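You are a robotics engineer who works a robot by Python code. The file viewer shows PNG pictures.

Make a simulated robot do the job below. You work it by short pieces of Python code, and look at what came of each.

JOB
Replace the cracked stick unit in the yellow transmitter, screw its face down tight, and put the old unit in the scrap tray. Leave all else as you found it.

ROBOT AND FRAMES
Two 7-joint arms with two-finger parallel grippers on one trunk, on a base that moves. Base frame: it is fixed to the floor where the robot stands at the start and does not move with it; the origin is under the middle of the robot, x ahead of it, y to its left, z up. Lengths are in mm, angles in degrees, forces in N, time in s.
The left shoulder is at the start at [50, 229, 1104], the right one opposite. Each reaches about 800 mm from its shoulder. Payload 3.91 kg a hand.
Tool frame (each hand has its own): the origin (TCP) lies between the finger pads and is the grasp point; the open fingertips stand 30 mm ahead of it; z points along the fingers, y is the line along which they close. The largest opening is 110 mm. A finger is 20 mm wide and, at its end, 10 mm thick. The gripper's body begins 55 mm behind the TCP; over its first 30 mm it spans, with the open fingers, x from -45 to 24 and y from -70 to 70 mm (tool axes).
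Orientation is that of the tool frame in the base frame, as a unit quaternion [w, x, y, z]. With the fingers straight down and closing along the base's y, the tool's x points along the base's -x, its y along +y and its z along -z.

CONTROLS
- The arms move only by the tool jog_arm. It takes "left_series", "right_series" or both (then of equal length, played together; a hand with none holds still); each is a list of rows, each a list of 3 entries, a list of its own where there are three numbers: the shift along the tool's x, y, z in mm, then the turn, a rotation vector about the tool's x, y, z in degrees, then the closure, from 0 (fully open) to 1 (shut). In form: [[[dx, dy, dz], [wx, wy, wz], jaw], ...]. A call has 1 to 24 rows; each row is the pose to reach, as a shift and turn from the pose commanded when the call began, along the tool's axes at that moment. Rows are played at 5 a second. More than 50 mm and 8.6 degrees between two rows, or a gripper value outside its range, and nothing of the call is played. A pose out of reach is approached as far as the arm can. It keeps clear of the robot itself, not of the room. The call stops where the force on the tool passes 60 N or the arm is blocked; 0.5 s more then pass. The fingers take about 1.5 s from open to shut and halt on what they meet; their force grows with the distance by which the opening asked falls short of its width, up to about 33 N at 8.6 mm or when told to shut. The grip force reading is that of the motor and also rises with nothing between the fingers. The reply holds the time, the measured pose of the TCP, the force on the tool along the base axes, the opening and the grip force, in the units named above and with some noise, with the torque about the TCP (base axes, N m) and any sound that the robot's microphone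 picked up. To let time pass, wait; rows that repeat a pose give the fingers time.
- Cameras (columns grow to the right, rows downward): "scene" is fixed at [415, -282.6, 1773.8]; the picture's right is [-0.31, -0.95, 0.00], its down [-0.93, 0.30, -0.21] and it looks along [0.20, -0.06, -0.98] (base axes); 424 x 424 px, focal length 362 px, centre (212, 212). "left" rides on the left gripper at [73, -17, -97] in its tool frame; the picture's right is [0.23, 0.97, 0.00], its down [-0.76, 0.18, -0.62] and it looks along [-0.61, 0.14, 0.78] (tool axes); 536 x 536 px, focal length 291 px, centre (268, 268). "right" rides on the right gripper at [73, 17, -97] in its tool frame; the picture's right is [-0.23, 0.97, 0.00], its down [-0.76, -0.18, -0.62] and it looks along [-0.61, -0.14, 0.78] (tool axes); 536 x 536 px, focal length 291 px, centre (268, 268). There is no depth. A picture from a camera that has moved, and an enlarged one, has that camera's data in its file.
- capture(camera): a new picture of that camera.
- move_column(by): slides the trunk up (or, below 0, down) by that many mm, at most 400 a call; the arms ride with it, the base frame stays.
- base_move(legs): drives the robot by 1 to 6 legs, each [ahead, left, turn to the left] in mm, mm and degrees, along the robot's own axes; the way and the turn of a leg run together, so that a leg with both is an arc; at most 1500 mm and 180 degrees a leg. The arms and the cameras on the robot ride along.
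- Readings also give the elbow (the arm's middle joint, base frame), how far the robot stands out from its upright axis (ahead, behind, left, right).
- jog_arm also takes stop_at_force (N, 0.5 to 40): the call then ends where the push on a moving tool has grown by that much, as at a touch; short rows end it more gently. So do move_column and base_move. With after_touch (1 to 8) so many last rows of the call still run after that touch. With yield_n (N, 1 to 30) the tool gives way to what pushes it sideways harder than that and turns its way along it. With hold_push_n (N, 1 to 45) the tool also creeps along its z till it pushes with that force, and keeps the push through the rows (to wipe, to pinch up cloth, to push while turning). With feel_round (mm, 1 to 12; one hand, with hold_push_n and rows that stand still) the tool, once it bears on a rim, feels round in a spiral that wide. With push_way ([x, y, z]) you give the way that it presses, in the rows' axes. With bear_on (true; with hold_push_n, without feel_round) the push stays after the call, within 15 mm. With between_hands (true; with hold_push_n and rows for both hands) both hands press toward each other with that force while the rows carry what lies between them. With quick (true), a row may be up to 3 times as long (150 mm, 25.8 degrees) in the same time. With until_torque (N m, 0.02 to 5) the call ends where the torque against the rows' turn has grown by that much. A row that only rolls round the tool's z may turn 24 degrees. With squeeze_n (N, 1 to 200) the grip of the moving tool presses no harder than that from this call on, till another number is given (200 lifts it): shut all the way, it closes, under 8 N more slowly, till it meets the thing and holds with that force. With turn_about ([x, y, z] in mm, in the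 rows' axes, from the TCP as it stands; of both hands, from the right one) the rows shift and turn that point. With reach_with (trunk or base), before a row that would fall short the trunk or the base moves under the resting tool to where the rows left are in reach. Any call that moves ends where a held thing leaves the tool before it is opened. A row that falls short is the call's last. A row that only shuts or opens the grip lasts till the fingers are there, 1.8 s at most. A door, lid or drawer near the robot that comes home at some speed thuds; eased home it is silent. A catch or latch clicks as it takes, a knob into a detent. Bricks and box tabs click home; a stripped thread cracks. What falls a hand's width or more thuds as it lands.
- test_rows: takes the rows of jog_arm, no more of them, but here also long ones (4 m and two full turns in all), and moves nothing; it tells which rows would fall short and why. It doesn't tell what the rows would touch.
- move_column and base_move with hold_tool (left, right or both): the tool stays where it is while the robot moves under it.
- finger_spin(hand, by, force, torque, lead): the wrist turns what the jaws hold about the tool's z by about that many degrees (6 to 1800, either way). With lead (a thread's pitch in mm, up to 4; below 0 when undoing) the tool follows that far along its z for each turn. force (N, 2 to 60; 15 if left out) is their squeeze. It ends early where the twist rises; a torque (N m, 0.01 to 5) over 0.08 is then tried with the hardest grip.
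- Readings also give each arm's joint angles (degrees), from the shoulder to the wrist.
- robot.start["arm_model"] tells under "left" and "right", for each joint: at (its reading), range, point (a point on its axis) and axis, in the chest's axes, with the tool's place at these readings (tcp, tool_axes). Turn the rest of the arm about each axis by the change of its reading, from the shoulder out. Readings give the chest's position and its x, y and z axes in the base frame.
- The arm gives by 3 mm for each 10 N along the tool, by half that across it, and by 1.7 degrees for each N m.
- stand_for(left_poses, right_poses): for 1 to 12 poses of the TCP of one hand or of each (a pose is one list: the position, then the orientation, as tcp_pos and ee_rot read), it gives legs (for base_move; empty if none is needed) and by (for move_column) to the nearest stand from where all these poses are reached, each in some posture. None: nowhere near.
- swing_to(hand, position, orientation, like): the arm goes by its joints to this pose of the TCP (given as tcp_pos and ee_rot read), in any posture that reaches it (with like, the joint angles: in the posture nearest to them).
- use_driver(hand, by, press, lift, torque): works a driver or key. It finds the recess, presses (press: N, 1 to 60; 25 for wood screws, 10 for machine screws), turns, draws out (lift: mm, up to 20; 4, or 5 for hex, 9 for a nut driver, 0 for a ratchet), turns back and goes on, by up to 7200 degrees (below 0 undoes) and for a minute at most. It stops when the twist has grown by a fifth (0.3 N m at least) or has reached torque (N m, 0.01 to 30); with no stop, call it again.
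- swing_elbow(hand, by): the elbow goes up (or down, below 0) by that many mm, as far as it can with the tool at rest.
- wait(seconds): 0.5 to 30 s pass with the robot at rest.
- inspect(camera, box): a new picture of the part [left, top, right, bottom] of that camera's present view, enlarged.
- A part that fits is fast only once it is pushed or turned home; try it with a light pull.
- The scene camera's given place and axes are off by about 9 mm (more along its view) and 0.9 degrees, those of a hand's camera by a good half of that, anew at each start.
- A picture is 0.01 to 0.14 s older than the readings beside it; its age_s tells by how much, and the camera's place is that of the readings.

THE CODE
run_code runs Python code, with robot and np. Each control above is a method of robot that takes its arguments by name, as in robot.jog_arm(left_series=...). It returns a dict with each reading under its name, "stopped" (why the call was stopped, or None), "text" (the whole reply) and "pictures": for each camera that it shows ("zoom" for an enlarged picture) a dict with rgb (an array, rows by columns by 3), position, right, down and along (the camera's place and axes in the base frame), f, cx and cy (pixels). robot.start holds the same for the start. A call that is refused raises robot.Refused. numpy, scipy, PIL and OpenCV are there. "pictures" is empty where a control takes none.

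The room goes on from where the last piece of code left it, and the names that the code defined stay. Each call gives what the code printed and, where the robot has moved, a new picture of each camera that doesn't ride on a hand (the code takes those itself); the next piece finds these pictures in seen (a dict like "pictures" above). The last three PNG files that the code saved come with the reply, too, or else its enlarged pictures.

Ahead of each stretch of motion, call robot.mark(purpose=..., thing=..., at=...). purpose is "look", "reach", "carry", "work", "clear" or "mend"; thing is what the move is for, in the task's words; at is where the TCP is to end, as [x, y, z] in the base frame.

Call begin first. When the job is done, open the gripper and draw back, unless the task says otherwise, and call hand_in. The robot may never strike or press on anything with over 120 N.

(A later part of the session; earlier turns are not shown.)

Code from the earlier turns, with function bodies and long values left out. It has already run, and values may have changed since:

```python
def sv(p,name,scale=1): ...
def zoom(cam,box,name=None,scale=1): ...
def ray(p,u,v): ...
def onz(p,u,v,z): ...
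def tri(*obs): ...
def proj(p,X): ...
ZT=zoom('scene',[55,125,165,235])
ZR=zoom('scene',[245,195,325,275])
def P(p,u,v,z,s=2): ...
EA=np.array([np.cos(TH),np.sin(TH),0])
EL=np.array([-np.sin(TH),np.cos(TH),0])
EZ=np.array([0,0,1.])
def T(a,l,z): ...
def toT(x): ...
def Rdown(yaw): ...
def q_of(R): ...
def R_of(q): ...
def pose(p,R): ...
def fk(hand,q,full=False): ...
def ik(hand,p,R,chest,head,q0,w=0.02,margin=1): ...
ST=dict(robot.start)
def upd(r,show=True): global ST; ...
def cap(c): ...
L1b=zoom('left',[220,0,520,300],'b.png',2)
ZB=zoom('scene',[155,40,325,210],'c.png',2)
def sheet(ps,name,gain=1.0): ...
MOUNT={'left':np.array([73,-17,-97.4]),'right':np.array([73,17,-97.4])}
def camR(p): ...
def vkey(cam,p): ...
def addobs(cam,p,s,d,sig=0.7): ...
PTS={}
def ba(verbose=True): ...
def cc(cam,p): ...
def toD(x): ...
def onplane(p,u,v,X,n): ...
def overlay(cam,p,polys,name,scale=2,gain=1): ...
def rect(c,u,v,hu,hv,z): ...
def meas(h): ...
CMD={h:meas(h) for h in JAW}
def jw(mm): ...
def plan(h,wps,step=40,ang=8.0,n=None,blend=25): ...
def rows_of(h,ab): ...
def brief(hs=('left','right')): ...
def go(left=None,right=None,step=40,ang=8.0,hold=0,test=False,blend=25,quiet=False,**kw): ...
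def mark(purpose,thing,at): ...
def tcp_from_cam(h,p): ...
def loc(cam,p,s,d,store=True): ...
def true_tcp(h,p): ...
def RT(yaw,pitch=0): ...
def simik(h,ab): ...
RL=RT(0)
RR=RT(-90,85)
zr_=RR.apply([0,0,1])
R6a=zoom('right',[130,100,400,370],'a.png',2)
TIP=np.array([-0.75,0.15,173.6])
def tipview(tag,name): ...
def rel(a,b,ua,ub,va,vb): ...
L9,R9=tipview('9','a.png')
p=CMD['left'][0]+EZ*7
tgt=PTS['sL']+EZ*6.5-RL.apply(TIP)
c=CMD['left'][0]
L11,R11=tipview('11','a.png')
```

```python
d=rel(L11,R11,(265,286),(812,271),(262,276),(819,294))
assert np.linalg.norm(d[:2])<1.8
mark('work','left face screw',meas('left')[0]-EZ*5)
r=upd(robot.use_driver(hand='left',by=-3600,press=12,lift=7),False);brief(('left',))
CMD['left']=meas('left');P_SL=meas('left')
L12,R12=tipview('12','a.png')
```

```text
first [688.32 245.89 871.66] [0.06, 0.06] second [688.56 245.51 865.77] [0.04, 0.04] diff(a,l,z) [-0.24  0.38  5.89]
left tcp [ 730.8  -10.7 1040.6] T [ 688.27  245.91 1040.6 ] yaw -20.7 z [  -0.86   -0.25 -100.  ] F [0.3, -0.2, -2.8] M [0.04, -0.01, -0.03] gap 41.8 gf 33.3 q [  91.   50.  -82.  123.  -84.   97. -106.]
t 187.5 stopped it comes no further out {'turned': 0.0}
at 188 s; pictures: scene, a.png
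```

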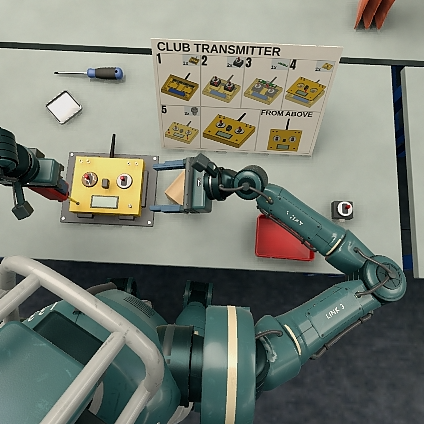

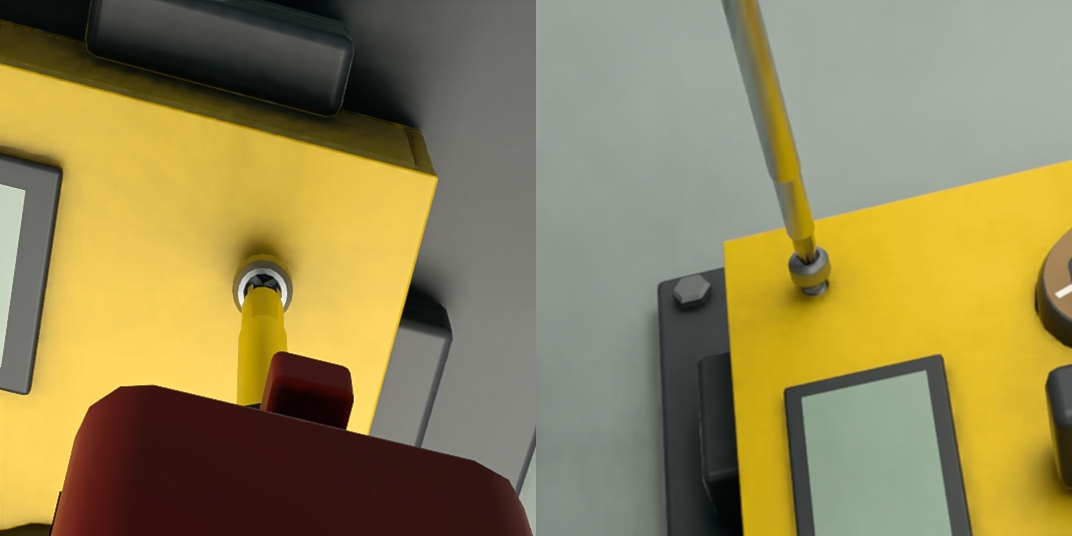

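```python
rel(L12,R12,(262,289),(809,259),(437,176),(724,241))
p=CMD['left'][0]+EZ*10
mark('clear','left face screw',p)
go(left=[(p,None,1)],step=3)
L13,R13=tipview('13','a.png')
PL2=T(700,177,1095);barc=PL2+RL.apply([-.7,0,70]);PR=barc-EZ*3.5-zr_*21+EA*3
A=go(left=[(CMD['left'][0]+EZ*25-EL*10,RL,1),(PL2,RL,1)],right=[(PR-EL*50,RR,jw(84)),(PR,RR,jw(84))],test=True,step=25)
simik('right',A['right'])
```

```text
first [688.41 245.87 868.66] [0.01, 0.01] second [668.89 267.65 861.53] [0.19, 0.19] diff(a,l,z) [ 19.52 -21.78   7.13]
left tcp [ 730.8  -11.2 1051.2] T [ 688.44  245.44 1051.2 ] yaw -20.7 z [  -0.82   -0.05 -100.  ] F [0.0, 0.1, -2.3] M [-0.03, -0.02, 0.02] gap 41.8 gf 32.8 q [  92.   50.  -81.  123.  -82.   98. -106.]
t 188.6 stopped None {"left joints allow a turn about the tool's z of": [60.0, -280.0]}
7 rows: every row is in reach
right 2 [ 50.  48. -67. 117. -54.  31. -65.] 0.0 [ 546. -376. 1048.]
right 5 [ 50.  37. -70. 112. -57.  24. -65.] 0.0 [ 576. -327. 1021.]
right 6 [ 52.  33. -73. 110. -59.  22. -62.] 0.0 [ 590. -311. 1023.]
at 189 s; pictures: scene, a.png
```

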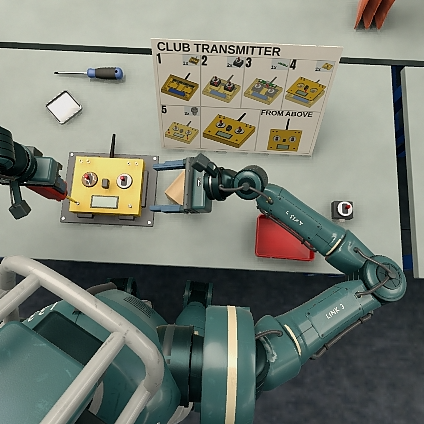

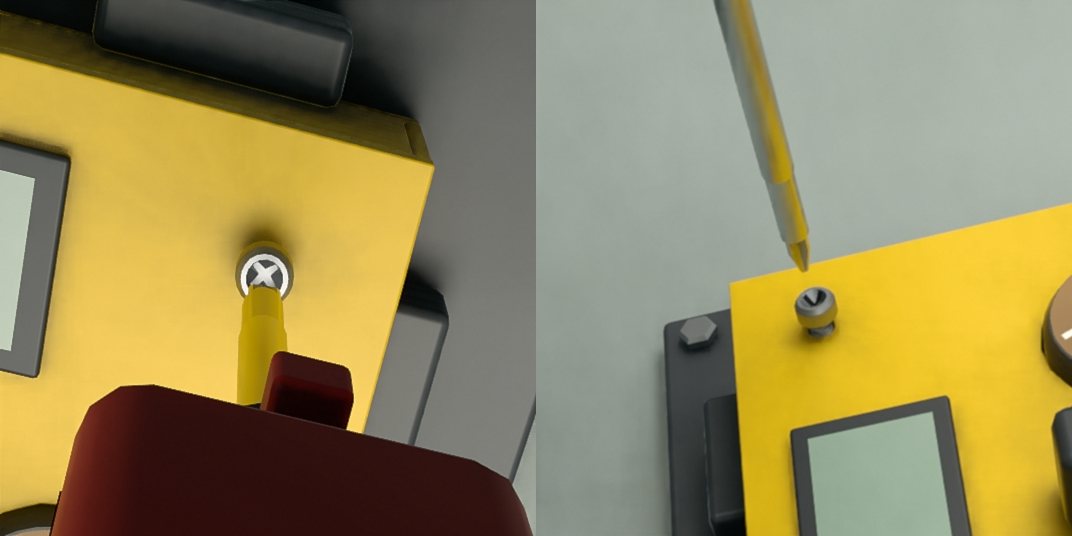

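```python
PR=barc-EZ*3.5-zr_*21-EA*2
mark('reach',"electric driver's direction bar",PR)
go(left=[(CMD['left'][0]+EZ*25-EL*10,RL,1),(PL2,RL,1)],right=[(PR-EL*50+EA*3,RR,jw(84)),(PR,RR,jw(84))],step=20)
dl=toT(meas('right')[0])-toT(meas('left')[0]);print(dl)
sv(cap('right'),'a.png',1.2)
assert abs(dl[1]+21)<4 and abs(dl[2]+72)<4
p=CMD['right'][0]-EA*(dl[0]+22.5)
mark('work',"electric driver's direction bar",p)
go(right=[(p,None,None)],step=4,stop_at_force=7)
sv(cap('right'),'b.png',1.2)
```

```text
left tcp [ 718.7  -78.8 1095.3] T [ 700.78  177.88 1095.3 ] yaw -20.6 z [  -0.07   -0.39 -100.  ] F [-0.1, 0.0, -3.5] M [0.0, 0.02, 0.02] gap 41.8 gf 33.0 q [ 97.  35. -78. 115. -78. 102. -99.]
right tcp [ 708.9  -99.4 1023.1] T [ 698.82  155.16 1023.1 ] yaw -110.6 z [35.14 93.22 -8.63] F [0.2, -0.4, -0.8] M [0.01, 0.06, 0.01] gap 83.0 gf 0.0 q [ 51.  34. -73. 112. -61.  21. -61.]
t 191.4 stopped None {"left joints allow a turn about the tool's z of": [70.0, -300.0], "right joints allow a turn about the tool's z of": [350.0, -120.0]}
[ -1.97 -22.73 -72.2 ]
right tcp [ 691.   -91.9 1024.5] T [ 679.42  155.91 1024.5 ] yaw -110.7 z [35.33 93.17 -8.43] F [1.9, 0.2, -0.2] M [-0.01, 0.02, -0.02] gap 83.2 gf 1.0 q [ 52.  35. -76. 116. -64.  17. -58.]
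t 193.1 stopped None {"right joints allow a turn about the tool's z of": [350.0, -120.0], 'heard': 'click'}
at 193 s; pictures: scene, a.png, b.png
```

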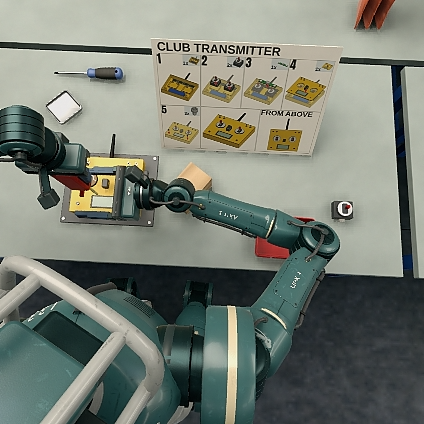

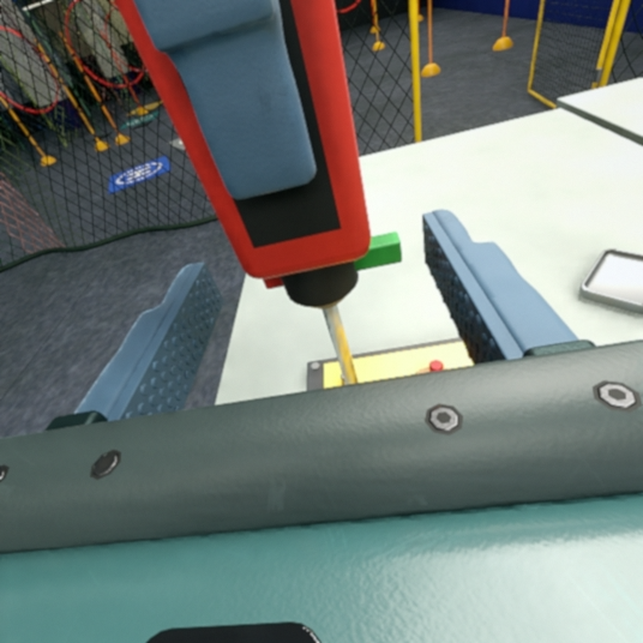

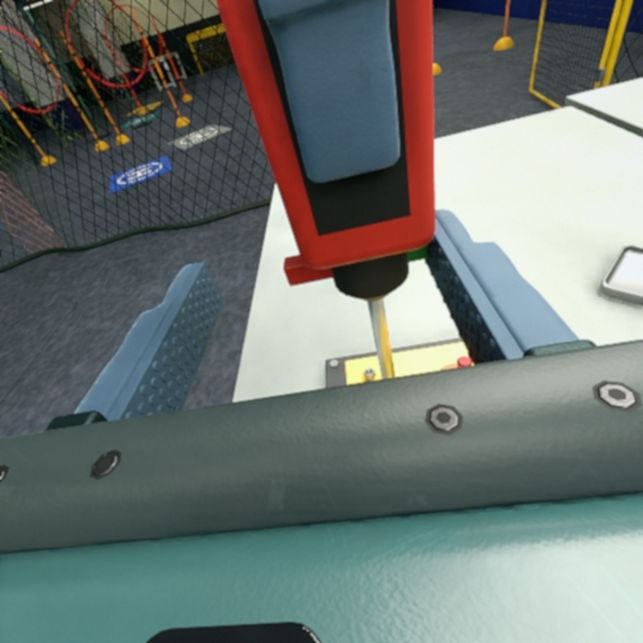

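```python
zt=cc('scene',ZT);lb=cc('left',L1b)
KN,e=tri((zt,384/2,446/2),(lb,531/2,289/2),(cc('right',R6a),831/2,577/2));print(toT(KN),e)
print([toT(onz(lb,u/2,v/2,KN[2]-1)) for u,v in [(521,232),(575,246),(537,347),(486,333)]])
PARK=T(745,395,1075)
mark('clear','electric driver',PARK)
c=CMD['left'][0]
go(left=[(c-EA*8+EL*8,None,1),(c-EA*8+EL*60,None,1)],step=25,blend=5,quiet=True)
R90=RT(-90)
pre=KN.copy();pre[2]=965
A=go(left=[(PARK,RL,1)],right=[(pre,R90,jw(45))],test=True,ang=7.5)
simik('right',A['right'])
for (pl,Rl,_),(pr,Rr,_) in zip(A['left'],A['right']): print(Rl.inv().apply(pr+Rr.apply(MOUNT['right'])-pl).round(),end=' ')
```

```text
[743.18 176.42 881.9 ] [0.19, 0.3, 0.41]
[array([731.96, 168.54, 880.9 ]), array([731.48, 183.63, 880.9 ]), array([755.04, 184.2 , 880.9 ]), array([755.18, 169.11, 880.9 ])]
12 rows: every row is in reach
right 2 [  89.   30. -107.  114.  -78.   12.  -22.] 0.0 [ 652. -296. 1174.]
right 5 [ 102.   19. -112.  108.  -78.   27.   -9.] 0.0 [ 668. -241. 1238.]
right 8 [ 107.    6. -113.   96.  -71.   47.   -9.] 0.0 [ 673. -173. 1266.]
right 11 [ 107.   -9. -116.   78.  -65.   67.  -12.] 0.0 [ 666.  -92. 1266.]
[  -4. -173.  -17.] [  -5. -173.  -23.] [  -6. -171.  -27.] [  -7. -169.  -30.] [  -8. -166.  -31.] [  -9. -162.  -30.] [ -10. -159.  -28.] [ -11. -155.  -23.] [ -12. -152.  -17.] [ -13. -149.   -9.] [ -14. -147.    1.] [ -15. -146.   13.]
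at 194 s; pictures: scene
```

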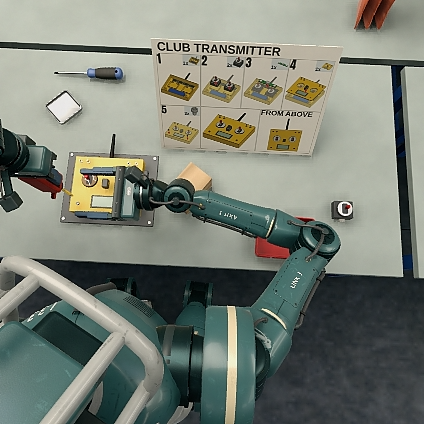

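```python
mark('reach',"transmitter's face",[KN[0],KN[1],895])
go(left=[(PARK,RL,1)],right=[(pre,R90,jw(45))],ang=7.5)
R14=cap('right');R14a=zoom('right',[70,20,430,380],'a.png',2)
L14=cap('left');sv(L14,'b.png',2)
```

```text
left tcp [ 835.3  109.4 1075. ] T [ 744.09  395.   1075.  ] yaw -20.3 z [  -0.13    0.43 -100.  ] F [0.0, -0.1, -3.0] M [0.03, -0.02, -0.02] gap 41.8 gf 33.4 q [  91.   66.  -77.  108.  -85.  104. -137.]
right tcp [758.  -96.7 965.5] T [743.86 174.88 965.5 ] yaw -110.6 z [  -0.16   -0.11 -100.  ] F [-0.7, 0.1, -0.1] M [0.01, 0.03, -0.03] gap 45.1 gf 0.1 q [ 108.   -9. -117.   78.  -65.   67.  -12.]
t 197.0 stopped None {"left joints allow a turn about the tool's z of": [30.0, -310.0], "right joints allow a turn about the tool's z of": [160.0, -160.0]}
at 197 s; pictures: scene, a.png, b.png
```

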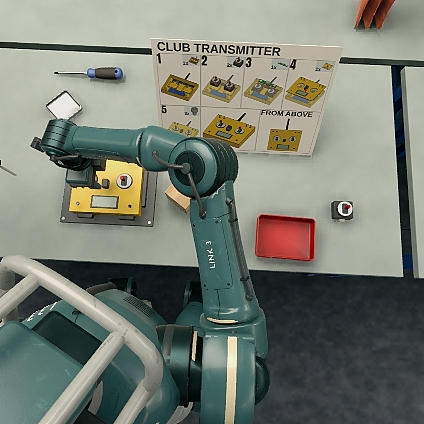

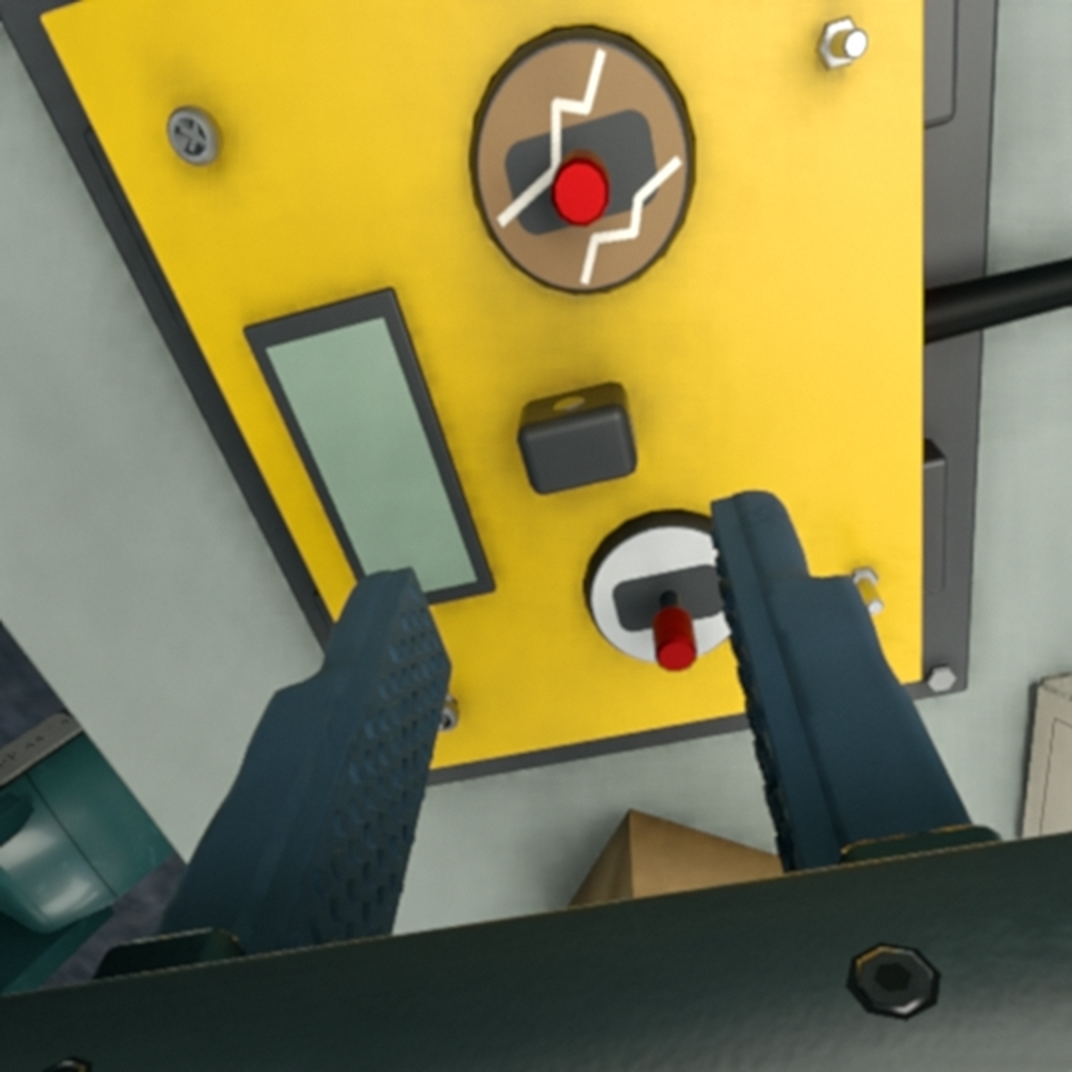

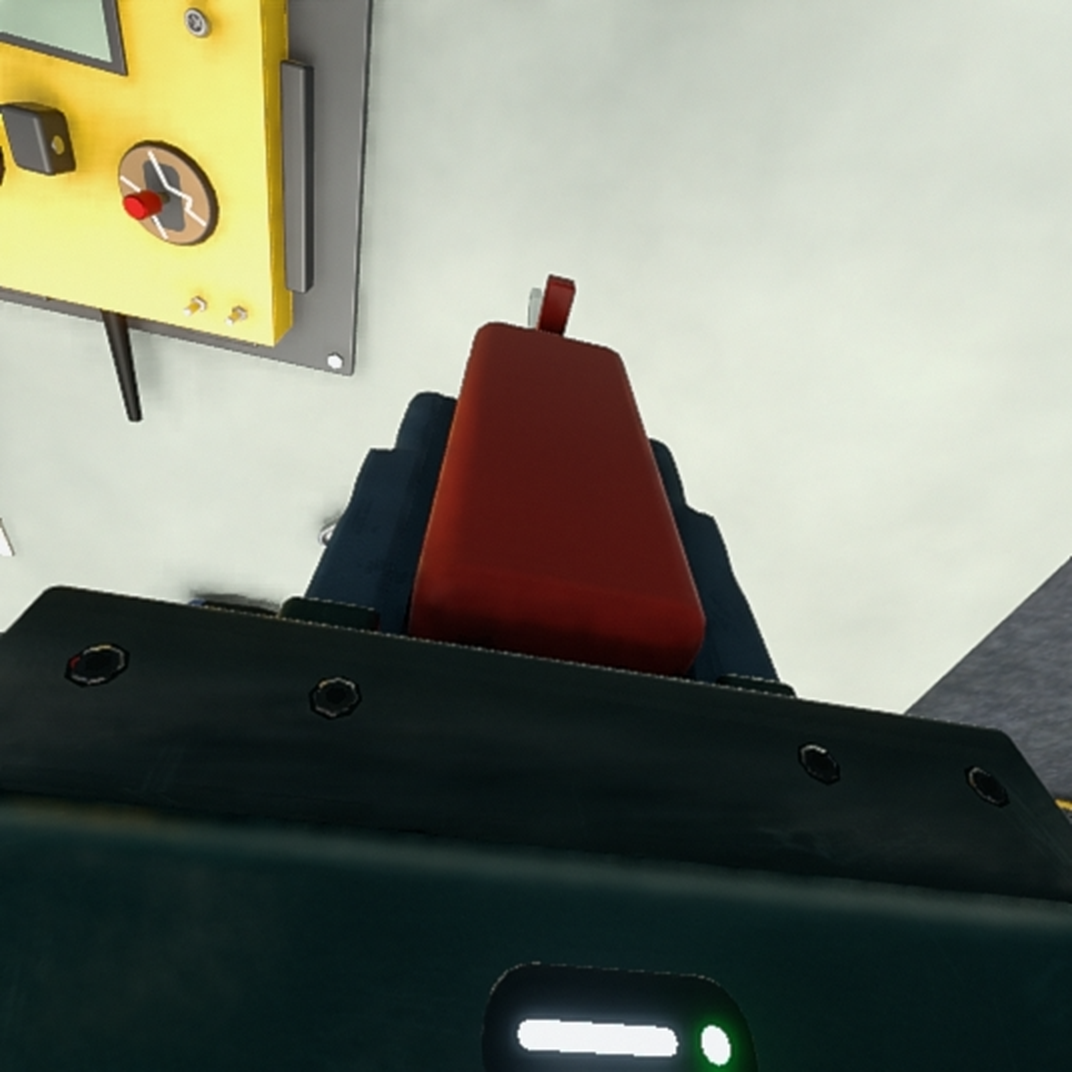

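```python
addobs('right',R14a,2,dict(fNL=(41,17),dNL=(244,329),dFL=(393,287),dFR=(496,589),kL=(581,194),kR=(676,655),fFR=(921,680),bFR=(941,679),wbW=(631,809),kn=(579,452)))
addobs('left',L14,2,dict(bFL=(334,361),fFL=(273,345),kL=(136,207),dFL=(125,75)))
addobs('scene',ZT,2,dict(kn=(384,446)));addobs('left',L1b,2,dict(kn=(531,289)))
ba()
for n in ('kn','sL','sR','fNL','fNR','fFR','fFL','kL','kR','wbS','nk','nbNL'): print(n,toT(PTS[n]))
print('true',toT(true_tcp('right',R14a)[0]),'cmd',toT(CMD['right'][0]))
```

```text
{'scene': array([-10.91,  -5.29,  -5.24,  -0.27,   0.21,  -0.06]), 'left': array([-0.6 ,  0.32,  0.2 , -0.07,  0.08, -0.03]), 'right': array([ 3.55,  2.67,  8.78, -0.07, -0.37,  0.08])} [ 9.71 55.85 29.78]
[('left', array([ 0.3,  1. , -0.1])), ('left', array([-0.92,  0.03, -0.4 ])), ('right', array([ 0.24, -1.52, -0.89])), ('left', array([-0.41, -0.54, -0.29])), ('left', array([-0.7 ,  1.11,  0.53])), ('left', array([-1.81,  0.34, -0.34])), ('left', array([0.92, 0.56, 0.05])), ('right', array([ 0.99, -0.18,  0.74])), ('left', array([-0.03, -0.53, -0.23])), ('right', array([ 1.02, -0.47, -0.09])), ('right', array([-0.17,  0.61,  0.53])), ('left', array([ 0.07, -0.61,  0.45]))]
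rms 0.5953643652721565 finger 0.3435833056844801
big left wbS [2.98 1.66]
kn [743.52 177.16 879.15]
sL [688.78 245.16 865.36]
sR [688.57 109.35 865.37]
fNL [669.34 266.92 861.36]
fNR [668.72  87.53 861.27]
fFR [818.18  87.57 861.41]
fFL [818.4  267.08 861.35]
kL [755.82 223.07 892.14]
kR [755.63 131.32 892.17]
wbS [682.55 -35.75 820.42]
nk [ 710.83 -451.24  879.87]
nbNL [ 688.01 -426.5   820.56]
true [743.46 176.15 965.04] cmd [743.42 175.88 965.17]
at 197 s; pictures: none, as the robot has not moved
```

```python
FG=T(743.6,177.0,895.5)
go(right=[(FG+EZ*20,R90,jw(34)),(FG,R90,jw(34))],step=18)
go(right=[(None,None,1)])
R15=cap('right');sv(R15,'a.png',2);FACE_GRIP=(meas('right'),tcp_from_cam('right',R15),CMD['right'])
L15=zoom('left',[0,0,200,200])
print(toT(tcp_from_cam('right',R15)[0]))
mark('carry',"transmitter's face",T(774,-230,860))
go(right=[(CMD['right'][0]+EZ*14,None,1)],step=3.5,stop_at_force=8)
L16=zoom('left',[0,0,200,200],'b.png',2)
R16=cap('right');sv(R16,'c.png',2)
```

```text
right tcp [758.8 -95.4 895.7] T [744.16 176.38 895.7 ] yaw -110.6 z [  -0.38   -0.51 -100.  ] F [0.2, 0.6, -0.2] M [-0.01, 0.0, 0.05] gap 34.0 gf 0.2 q [ 100.  -11. -122.   75.  -70.   61.  -12.]
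t 198.3 stopped None {"right joints allow a turn about the tool's z of": [190.0, -160.0]}
right tcp [758.6 -95.  895.6] T [743.83 176.68 895.6 ] yaw -110.6 z [  -0.38   -0.51 -100.  ] F [-0.4, 0.1, 0.3] M [-0.03, 0.01, 0.0] gap 23.2 gf 32.8 q [ 100.  -11. -122.   75.  -70.   61.  -12.]
t 198.8 stopped None {'left_mean force': [-0.1, 0.06, -2.81], 'right_mean force': [0.22, 0.0, 0.41], "right joints allow a turn about the tool's z of": [190.0, -160.0]}
[744.7  176.36 895.29]
right tcp [758.8 -94.7 909.2] T [743.91 177.03 909.2 ] yaw -110.6 z [  -0.38   -0.51 -100.  ] F [0.8, 0.8, 1.0] M [-0.03, 0.0, 0.02] gap 23.2 gf 32.6 q [ 101.  -11. -120.   76.  -69.   62.  -12.]
t 200.2 stopped None {"right joints allow a turn about the tool's z of": [180.0, -160.0]}
at 200 s; pictures: scene, a.png, b.png, c.png
```

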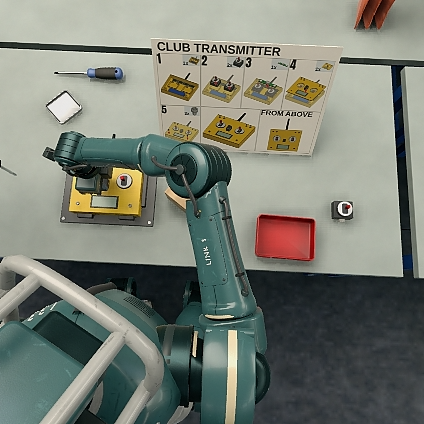

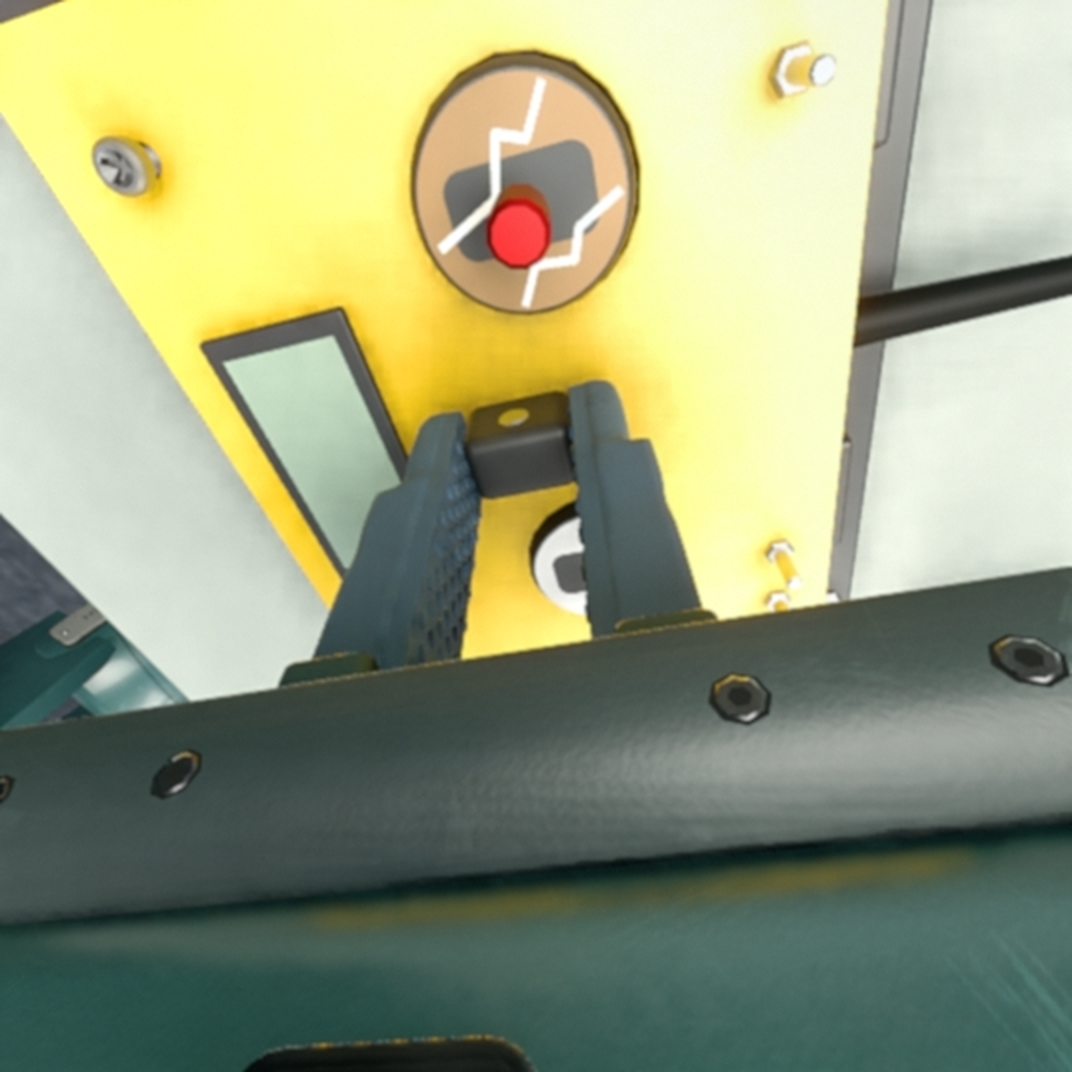

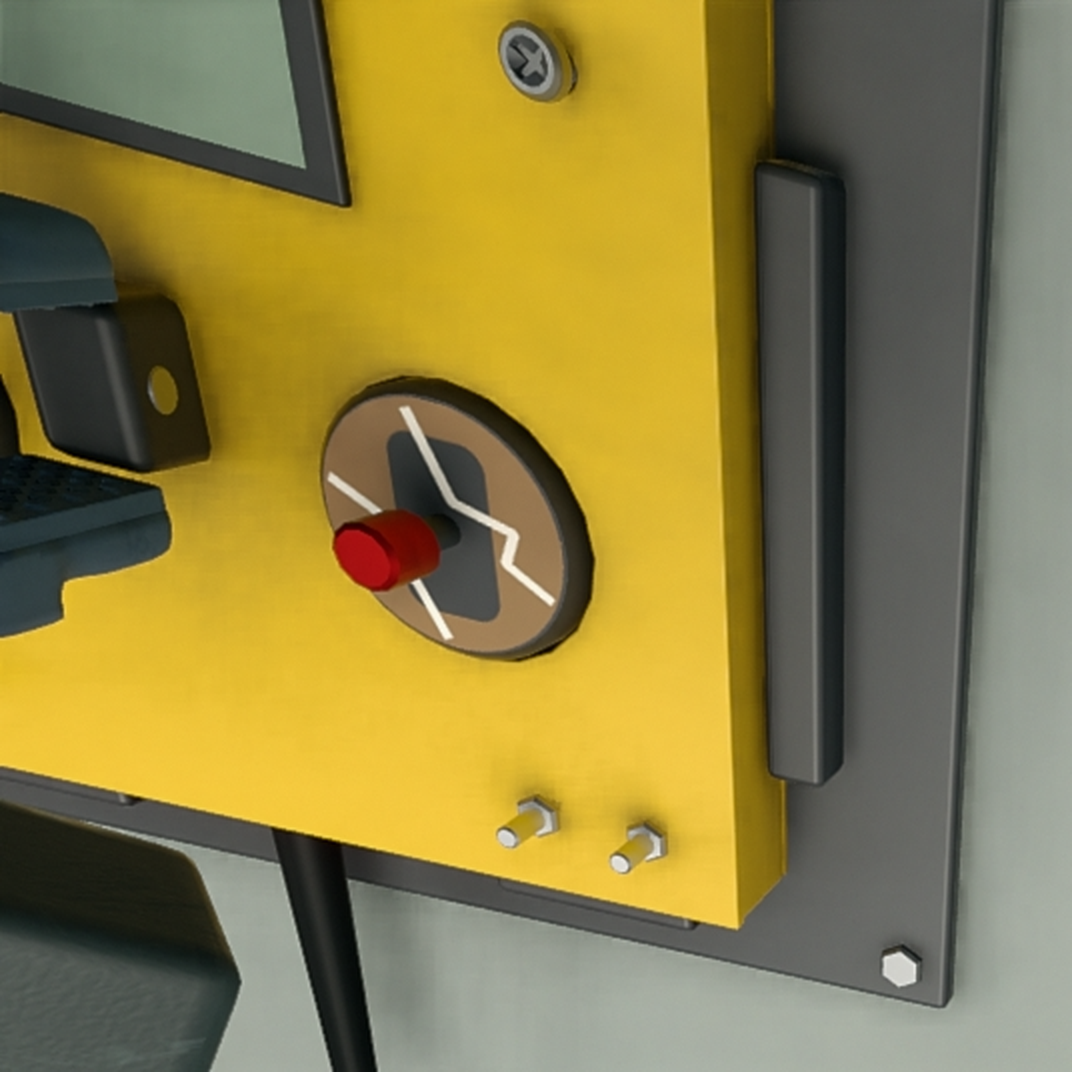

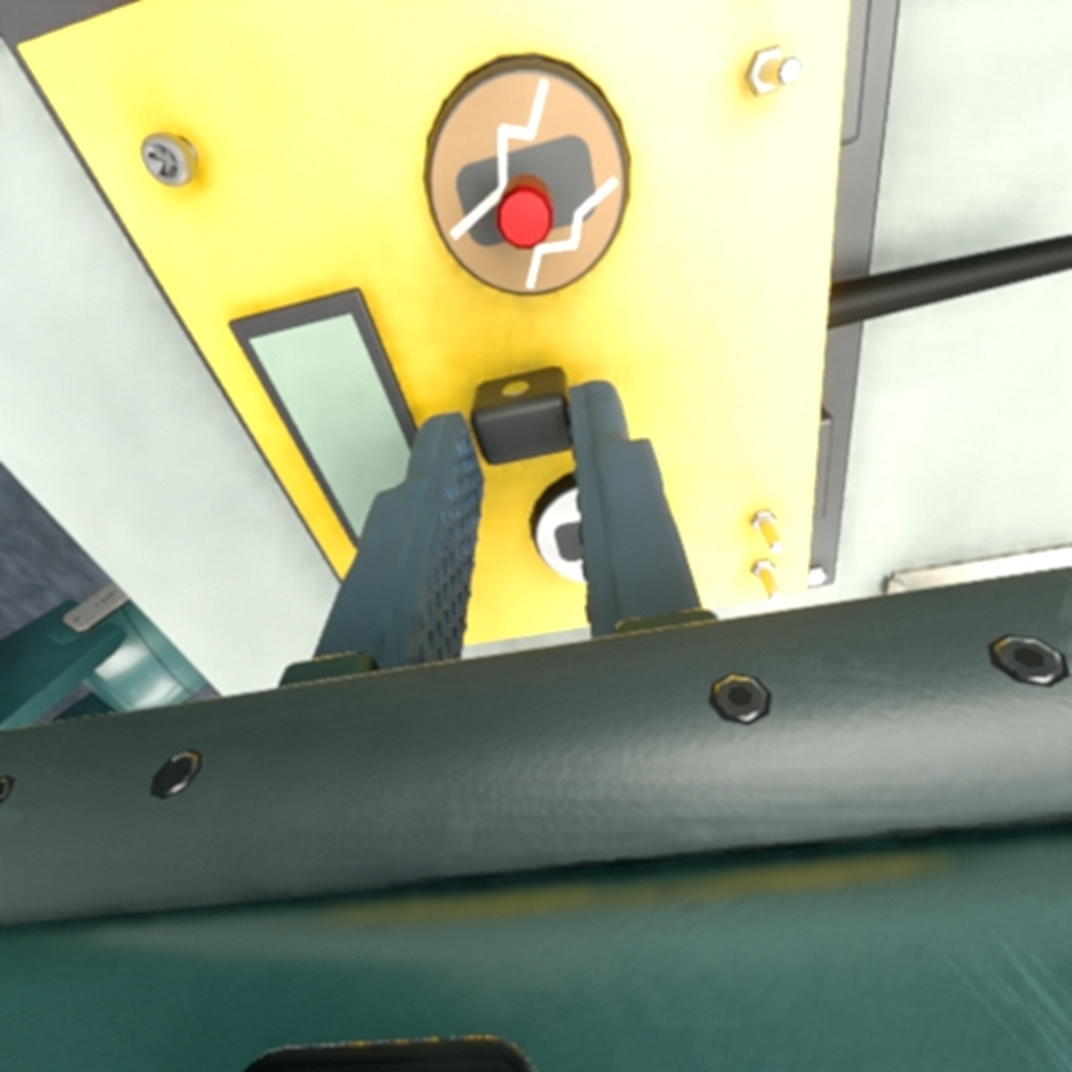

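```python
sheet([L15,L16],'a.png',1.3)
a=zoom('right',[215,165,305,255]);b=zoom('left',[0,30,90,120]);sheet([a,b],'b.png',1.5)
print(ST['text'])
```

```text
time_s: 200.2
left_tcp_pos: [835.9, 109.2, 1074.5]
left_ee_rot: [-0.001, 0.176, 0.984, 0.002]
left_force: [0.4, 0.1, -3.8]
left_ft_torque: [0.0, 0.01, -0.03]
left_finger_gap: 41.8
left_gripper_force: 32.5
left_joint angles: [91.3, 66.0, -76.6, 107.9, -85.0, 103.9, -137.1]
left_elbow: [687.5, 360.2, 1192.9]
right_tcp_pos: [758.8, -94.7, 909.2]
right_ee_rot: [0.001, 0.822, 0.569, -0.003]
right_force: [0.8, 0.8, 1.0]
right_ft_torque: [-0.03, 0.0, 0.02]
right_finger_gap: 23.2
right_gripper_force: 32.6
right_joint angles: [101.3, -10.8, -120.5, 75.7, -68.9, 62.4, -11.7]
right_elbow: [599.9, -314.1, 1232.4]
right joints allow a turn about the tool's z of: [180.0, -160.0]
trunk travel left (down, up): [-404.0, 99.0]
robot x, y, heading: [333.5, -42.5, -20.3]
stands out: [477.0, 295.0, 570.0, 295.0]
chest position: [328.6, -45.8, 1184.5]
chest axes: [[0.9369, -0.3497, -0.0003], [0.3497, 0.9369, -0.0002], [0.0003, 0.0001, 1.0]]
at 200 s; pictures: a.png, b.png
```

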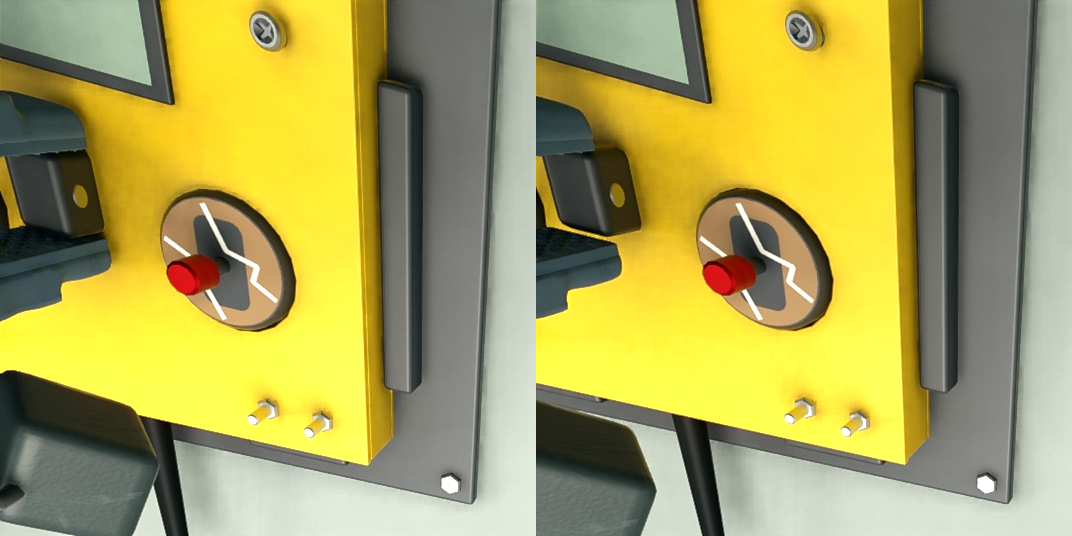

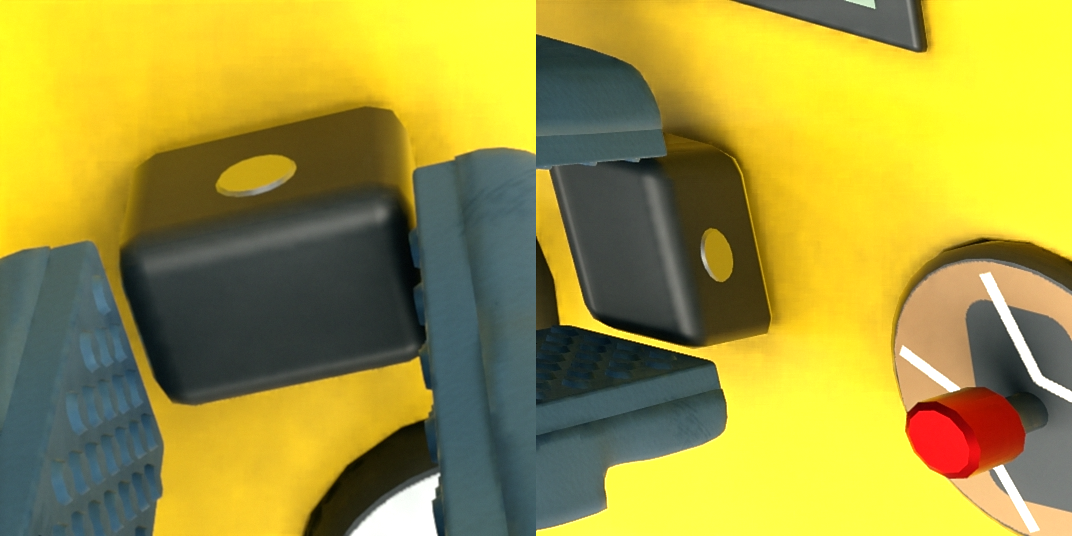

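```python
q=cc('right',a)
for z in (877,879): print(z,[toT(onz(q,u,v,z)) for u,v in [(121,265),(160,392),(404,200),(420,345)]])
print('base',[toT(onz(q,u,v,861.3)) for u,v in [(138,170),(160,153),(365,107),(403,125)]])
q=cc('right',R14a);print([toT(onz(q,u/2,v/2,878)) for u,v in [(517,438),(532,488),(628,412),(638,465),(575,485)]])
upd(robot.wait(seconds=0.5),False);brief()
```

```text
877 [array([731.14, 182.86, 877.  ]), array([730.78, 170.96, 877.  ]), array([753.98, 183.11, 877.  ]), array([752.68, 170.36, 877.  ])]
879 [array([731.64, 183.81, 879.  ]), array([731.28, 172.11, 879.  ]), array([754.11, 184.06, 879.  ]), array([752.82, 171.51, 879.  ])]
base [array([731.4 , 183.66, 861.3 ]), array([733.68, 184.7 , 861.3 ]), array([751.53, 184.64, 861.3 ]), array([754.3 , 182.36, 861.3 ])]
[array([731.88, 182.55, 878.  ]), array([731.95, 171.41, 878.  ]), array([755.41, 182.41, 878.  ]), array([755.18, 171.11, 878.  ]), array([741.13, 169.92, 878.  ])]
left tcp [ 835.8  109.2 1074.5] T [ 744.63  394.99 1074.5 ] yaw -20.3 z [  -0.13    0.43 -100.  ] F [0.1, 0.3, -4.4] M [-0.01, -0.03, -0.01] gap 41.8 gf 33.3 q [  91.   66.  -77.  108.  -85.  104. -137.]
right tcp [758.7 -94.7 909.2] T [743.82 177.   909.2 ] yaw -110.6 z [  -0.38   -0.51 -100.  ] F [-0.3, -0.6, 1.7] M [0.01, 0.0, 0.04] gap 23.2 gf 32.4 q [ 101.  -11. -121.   76.  -69.   62.  -12.]
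t 200.7 stopped None {'left_mean force': [0.03, -0.25, -3.15], 'right_mean force': [0.59, -0.49, 0.38]}
at 201 s; pictures: scene
```

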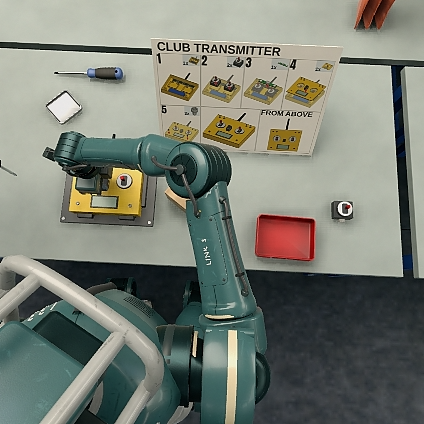

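```python
FG=T(743.5,177.0,894.0)
mark('mend',"transmitter's face",FG)
go(right=[(None,None,jw(32))])
go(right=[(FG,R90,jw(32))],step=8)
go(right=[(None,None,1)])
a=zoom('right',[215,175,305,265]);b=zoom('left',[0,30,90,120]);sheet([a,b],'a.png',1.5)
```

```text
right tcp [758.8 -94.6 909.1] T [743.88 177.13 909.1 ] yaw -110.6 z [  -0.38   -0.51 -100.  ] F [0.6, 1.2, 0.3] M [0.0, -0.03, 0.0] gap 32.5 gf 0.0 q [ 101.  -11. -121.   76.  -69.   62.  -12.]
t 201.2 stopped None {'left_mean force': [-0.33, -0.28, -3.32], 'right_mean force': [-0.07, -0.17, 0.26], "right joints allow a turn about the tool's z of": [180.0, -160.0]}
right tcp [758.7 -95.9 893.5] T [744.24 175.88 893.5 ] yaw -110.2 z [   0.1     0.56 -100.  ] F [-0.6, -0.4, 0.6] M [0.0, -0.05, 0.07] gap 32.5 gf 0.2 q [  99.  -11. -122.   75.  -70.   61.  -12.]
t 202.0 stopped None {"right joints allow a turn about the tool's z of": [190.0, -160.0]}
right tcp [759.5 -94.9 895.2] T [744.64 177.09 895.2 ] yaw -110.2 z [   0.1     0.56 -100.  ] F [-0.9, -0.2, -0.5] M [0.03, -0.05, -0.02] gap 23.3 gf 33.1 q [ 100.  -11. -122.   75.  -70.   61.  -12.]
t 202.6 stopped None {'left_mean force': [0.09, -0.12, -3.57], 'right_mean force': [0.04, -0.08, 0.02], "right joints allow a turn about the tool's z of": [190.0, -160.0]}
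at 203 s; pictures: scene, a.png
```

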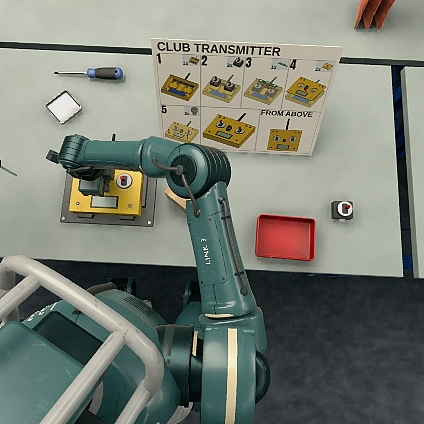

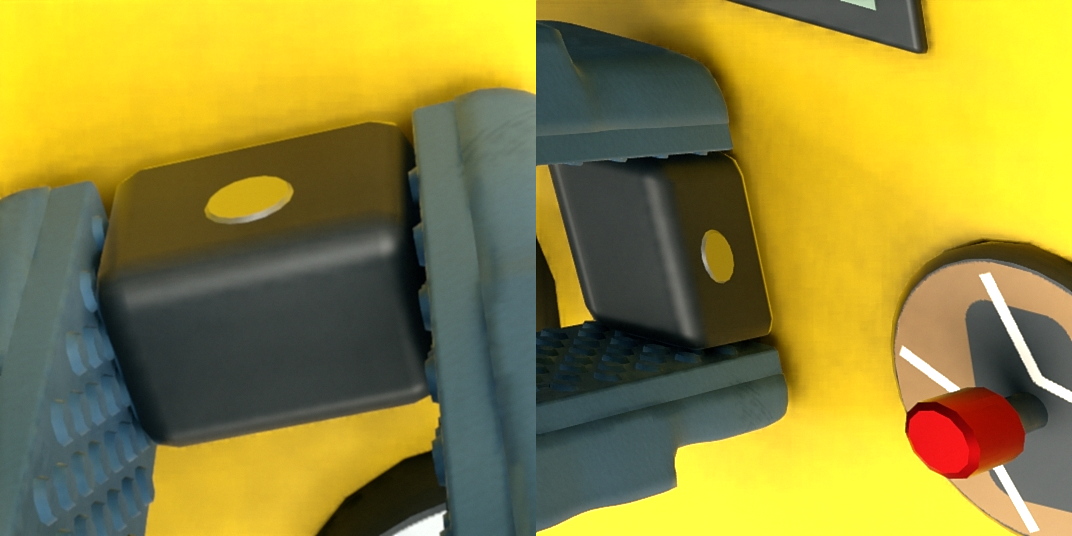

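```python
R15=cap('right');L15=zoom('left',[0,0,200,200]);FACE_GRIP=(meas('right'),tcp_from_cam('right',R15),CMD['right'])
mark('carry',"transmitter's face",T(774,-230,860))
go(right=[(CMD['right'][0]+EZ*4,None,1)],step=2)
a=zoom('right',[215,175,305,265]);b=zoom('left',[0,30,90,120]);sheet([a,b],'a.png',1.5)
L16=zoom('left',[0,0,200,200]);sheet([L15,L16],'b.png',1.2)
```

```text
right tcp [759.8 -95.4 898.5] T [745.09 176.73 898.5 ] yaw -110.2 z [  -0.18    0.61 -100.  ] F [-1.0, 0.0, -1.5] M [0.0, 0.01, 0.01] gap 23.3 gf 32.9 q [ 100.  -11. -121.   75.  -70.   61.  -12.]
t 203.3 stopped None {"right joints allow a turn about the tool's z of": [200.0, -160.0]}
at 203 s; pictures: scene, a.png, b.png
```

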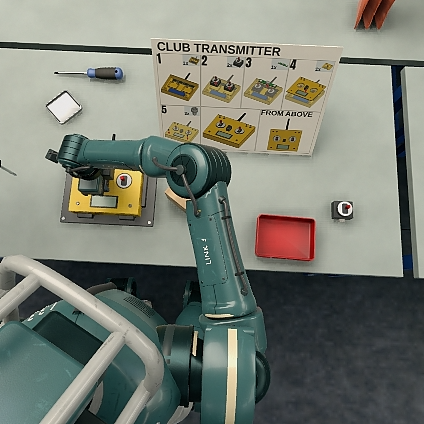

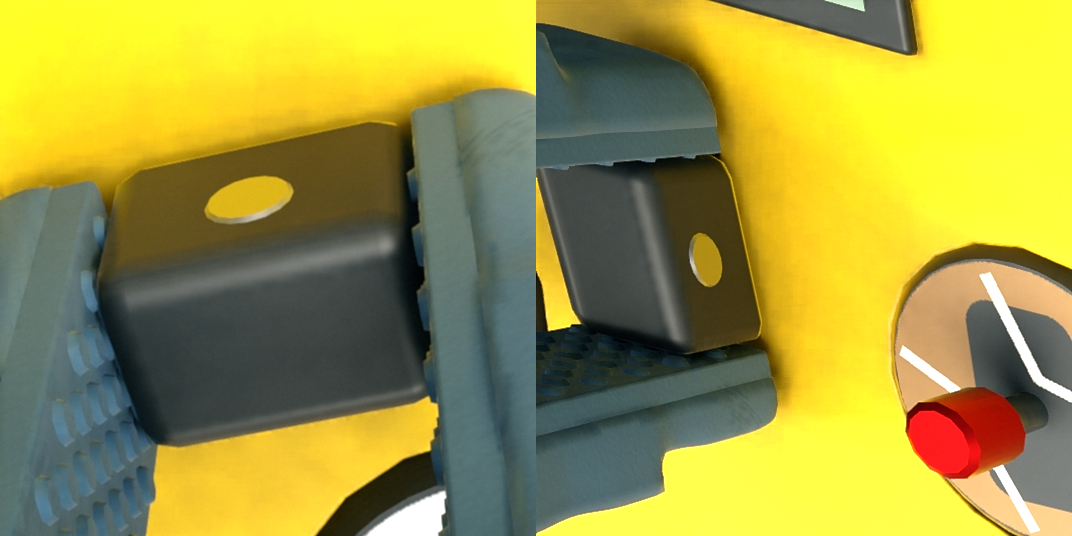

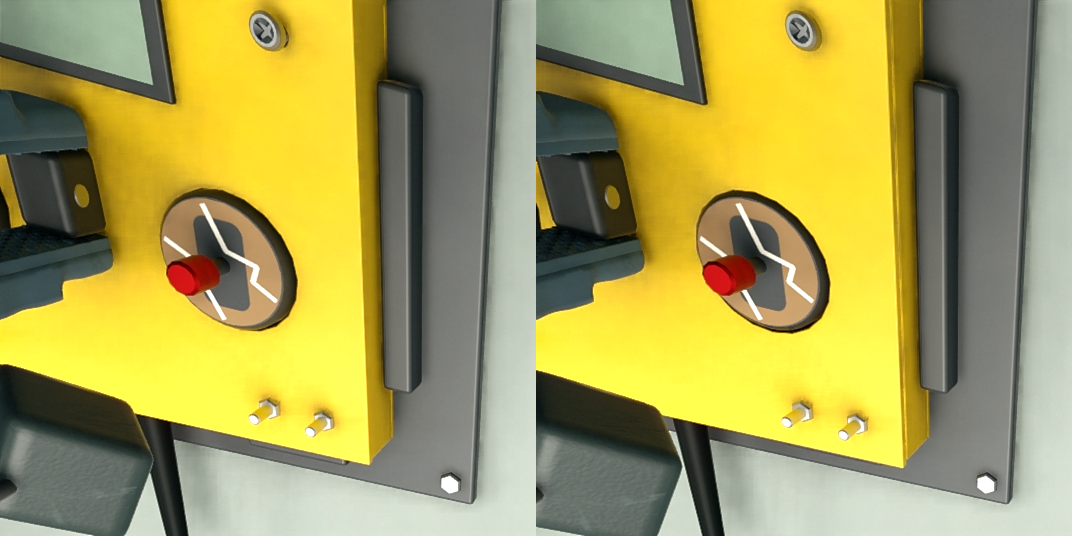

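```python
go(right=[(CMD['right'][0]+EZ*10,None,1)],step=4,stop_at_force=8)
a=zoom('right',[215,175,305,265]);L16=zoom('left',[0,0,200,200]);sheet([a,L16],'a.png',1.2)
```

```text
right tcp [759.  -95.2 908.2] T [744.27 176.64 908.2 ] yaw -110.2 z [   0.05    0.28 -100.  ] F [0.0, -0.8, 0.2] M [-0.04, 0.0, -0.01] gap 23.3 gf 33.3 q [ 101.  -10. -120.   76.  -69.   62.  -12.]
t 204.3 stopped None {"right joints allow a turn about the tool's z of": [180.0, -160.0]}
at 204 s; pictures: scene, a.png
```

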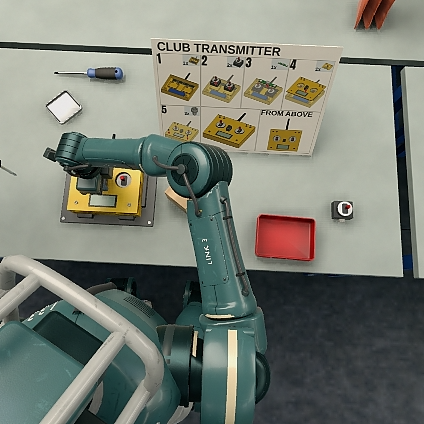

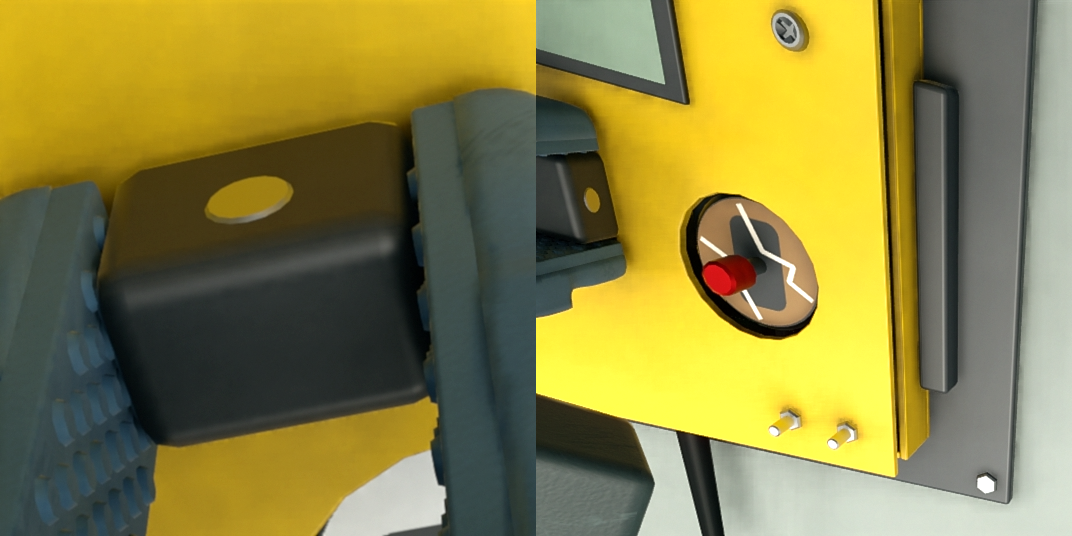

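```python
zr2=cc('scene',ZR);TRAY=[toT(onz(zr2,u/2,v/2,850)) for u,v in [(150,200),(748,247),(735,699),(112,642)]];print(TRAY)
zb=cc('scene',ZB);print([toT(onz(zb,u/2,v/2,821)) for u,v in [(37,546),(780,578)]])
FD=T(774,-228,880)
c=CMD['right'][0];up=c.copy();up[2]=958;ov=FD.copy();ov[2]=958
wp=[(up,None,1),(ov,R90,1),(FD,R90,1)]
go(right=wp,step=28,test=True,blend=15)
go(right=wp,step=28,blend=15)
R17=cap('right');sv(R17,'a.png',1.6)
S17=zoom('scene',[65,143,153,231],'b.png',2.5)
L17=zoom('left',[0,0,200,200],'c.png',2)
```

```text
[array([ 686.99, -226.55,  850.  ]), array([ 682.14, -374.43,  850.  ]), array([ 570.86, -369.95,  850.  ]), array([ 577.51, -219.54,  850.  ])]
[array([864.82,  44.86, 821.  ]), array([ 865.87, -373.08,  821.  ])]
20 rows: every row is in reach
right tcp [ 642.3 -483.7  879.1] T [ 771.02 -228.13  879.1 ] yaw -110.4 z [  -0.05   -0.28 -100.  ] F [1.1, 0.6, -0.4] M [-0.03, 0.0, 0.0] gap 23.3 gf 33.2 q [  98.   55. -122.  101.  -90.   64.  -46.]
t 208.8 stopped None {"right joints allow a turn about the tool's z of": [210.0, -120.0]}
at 209 s; pictures: scene, a.png, b.png, c.png
```

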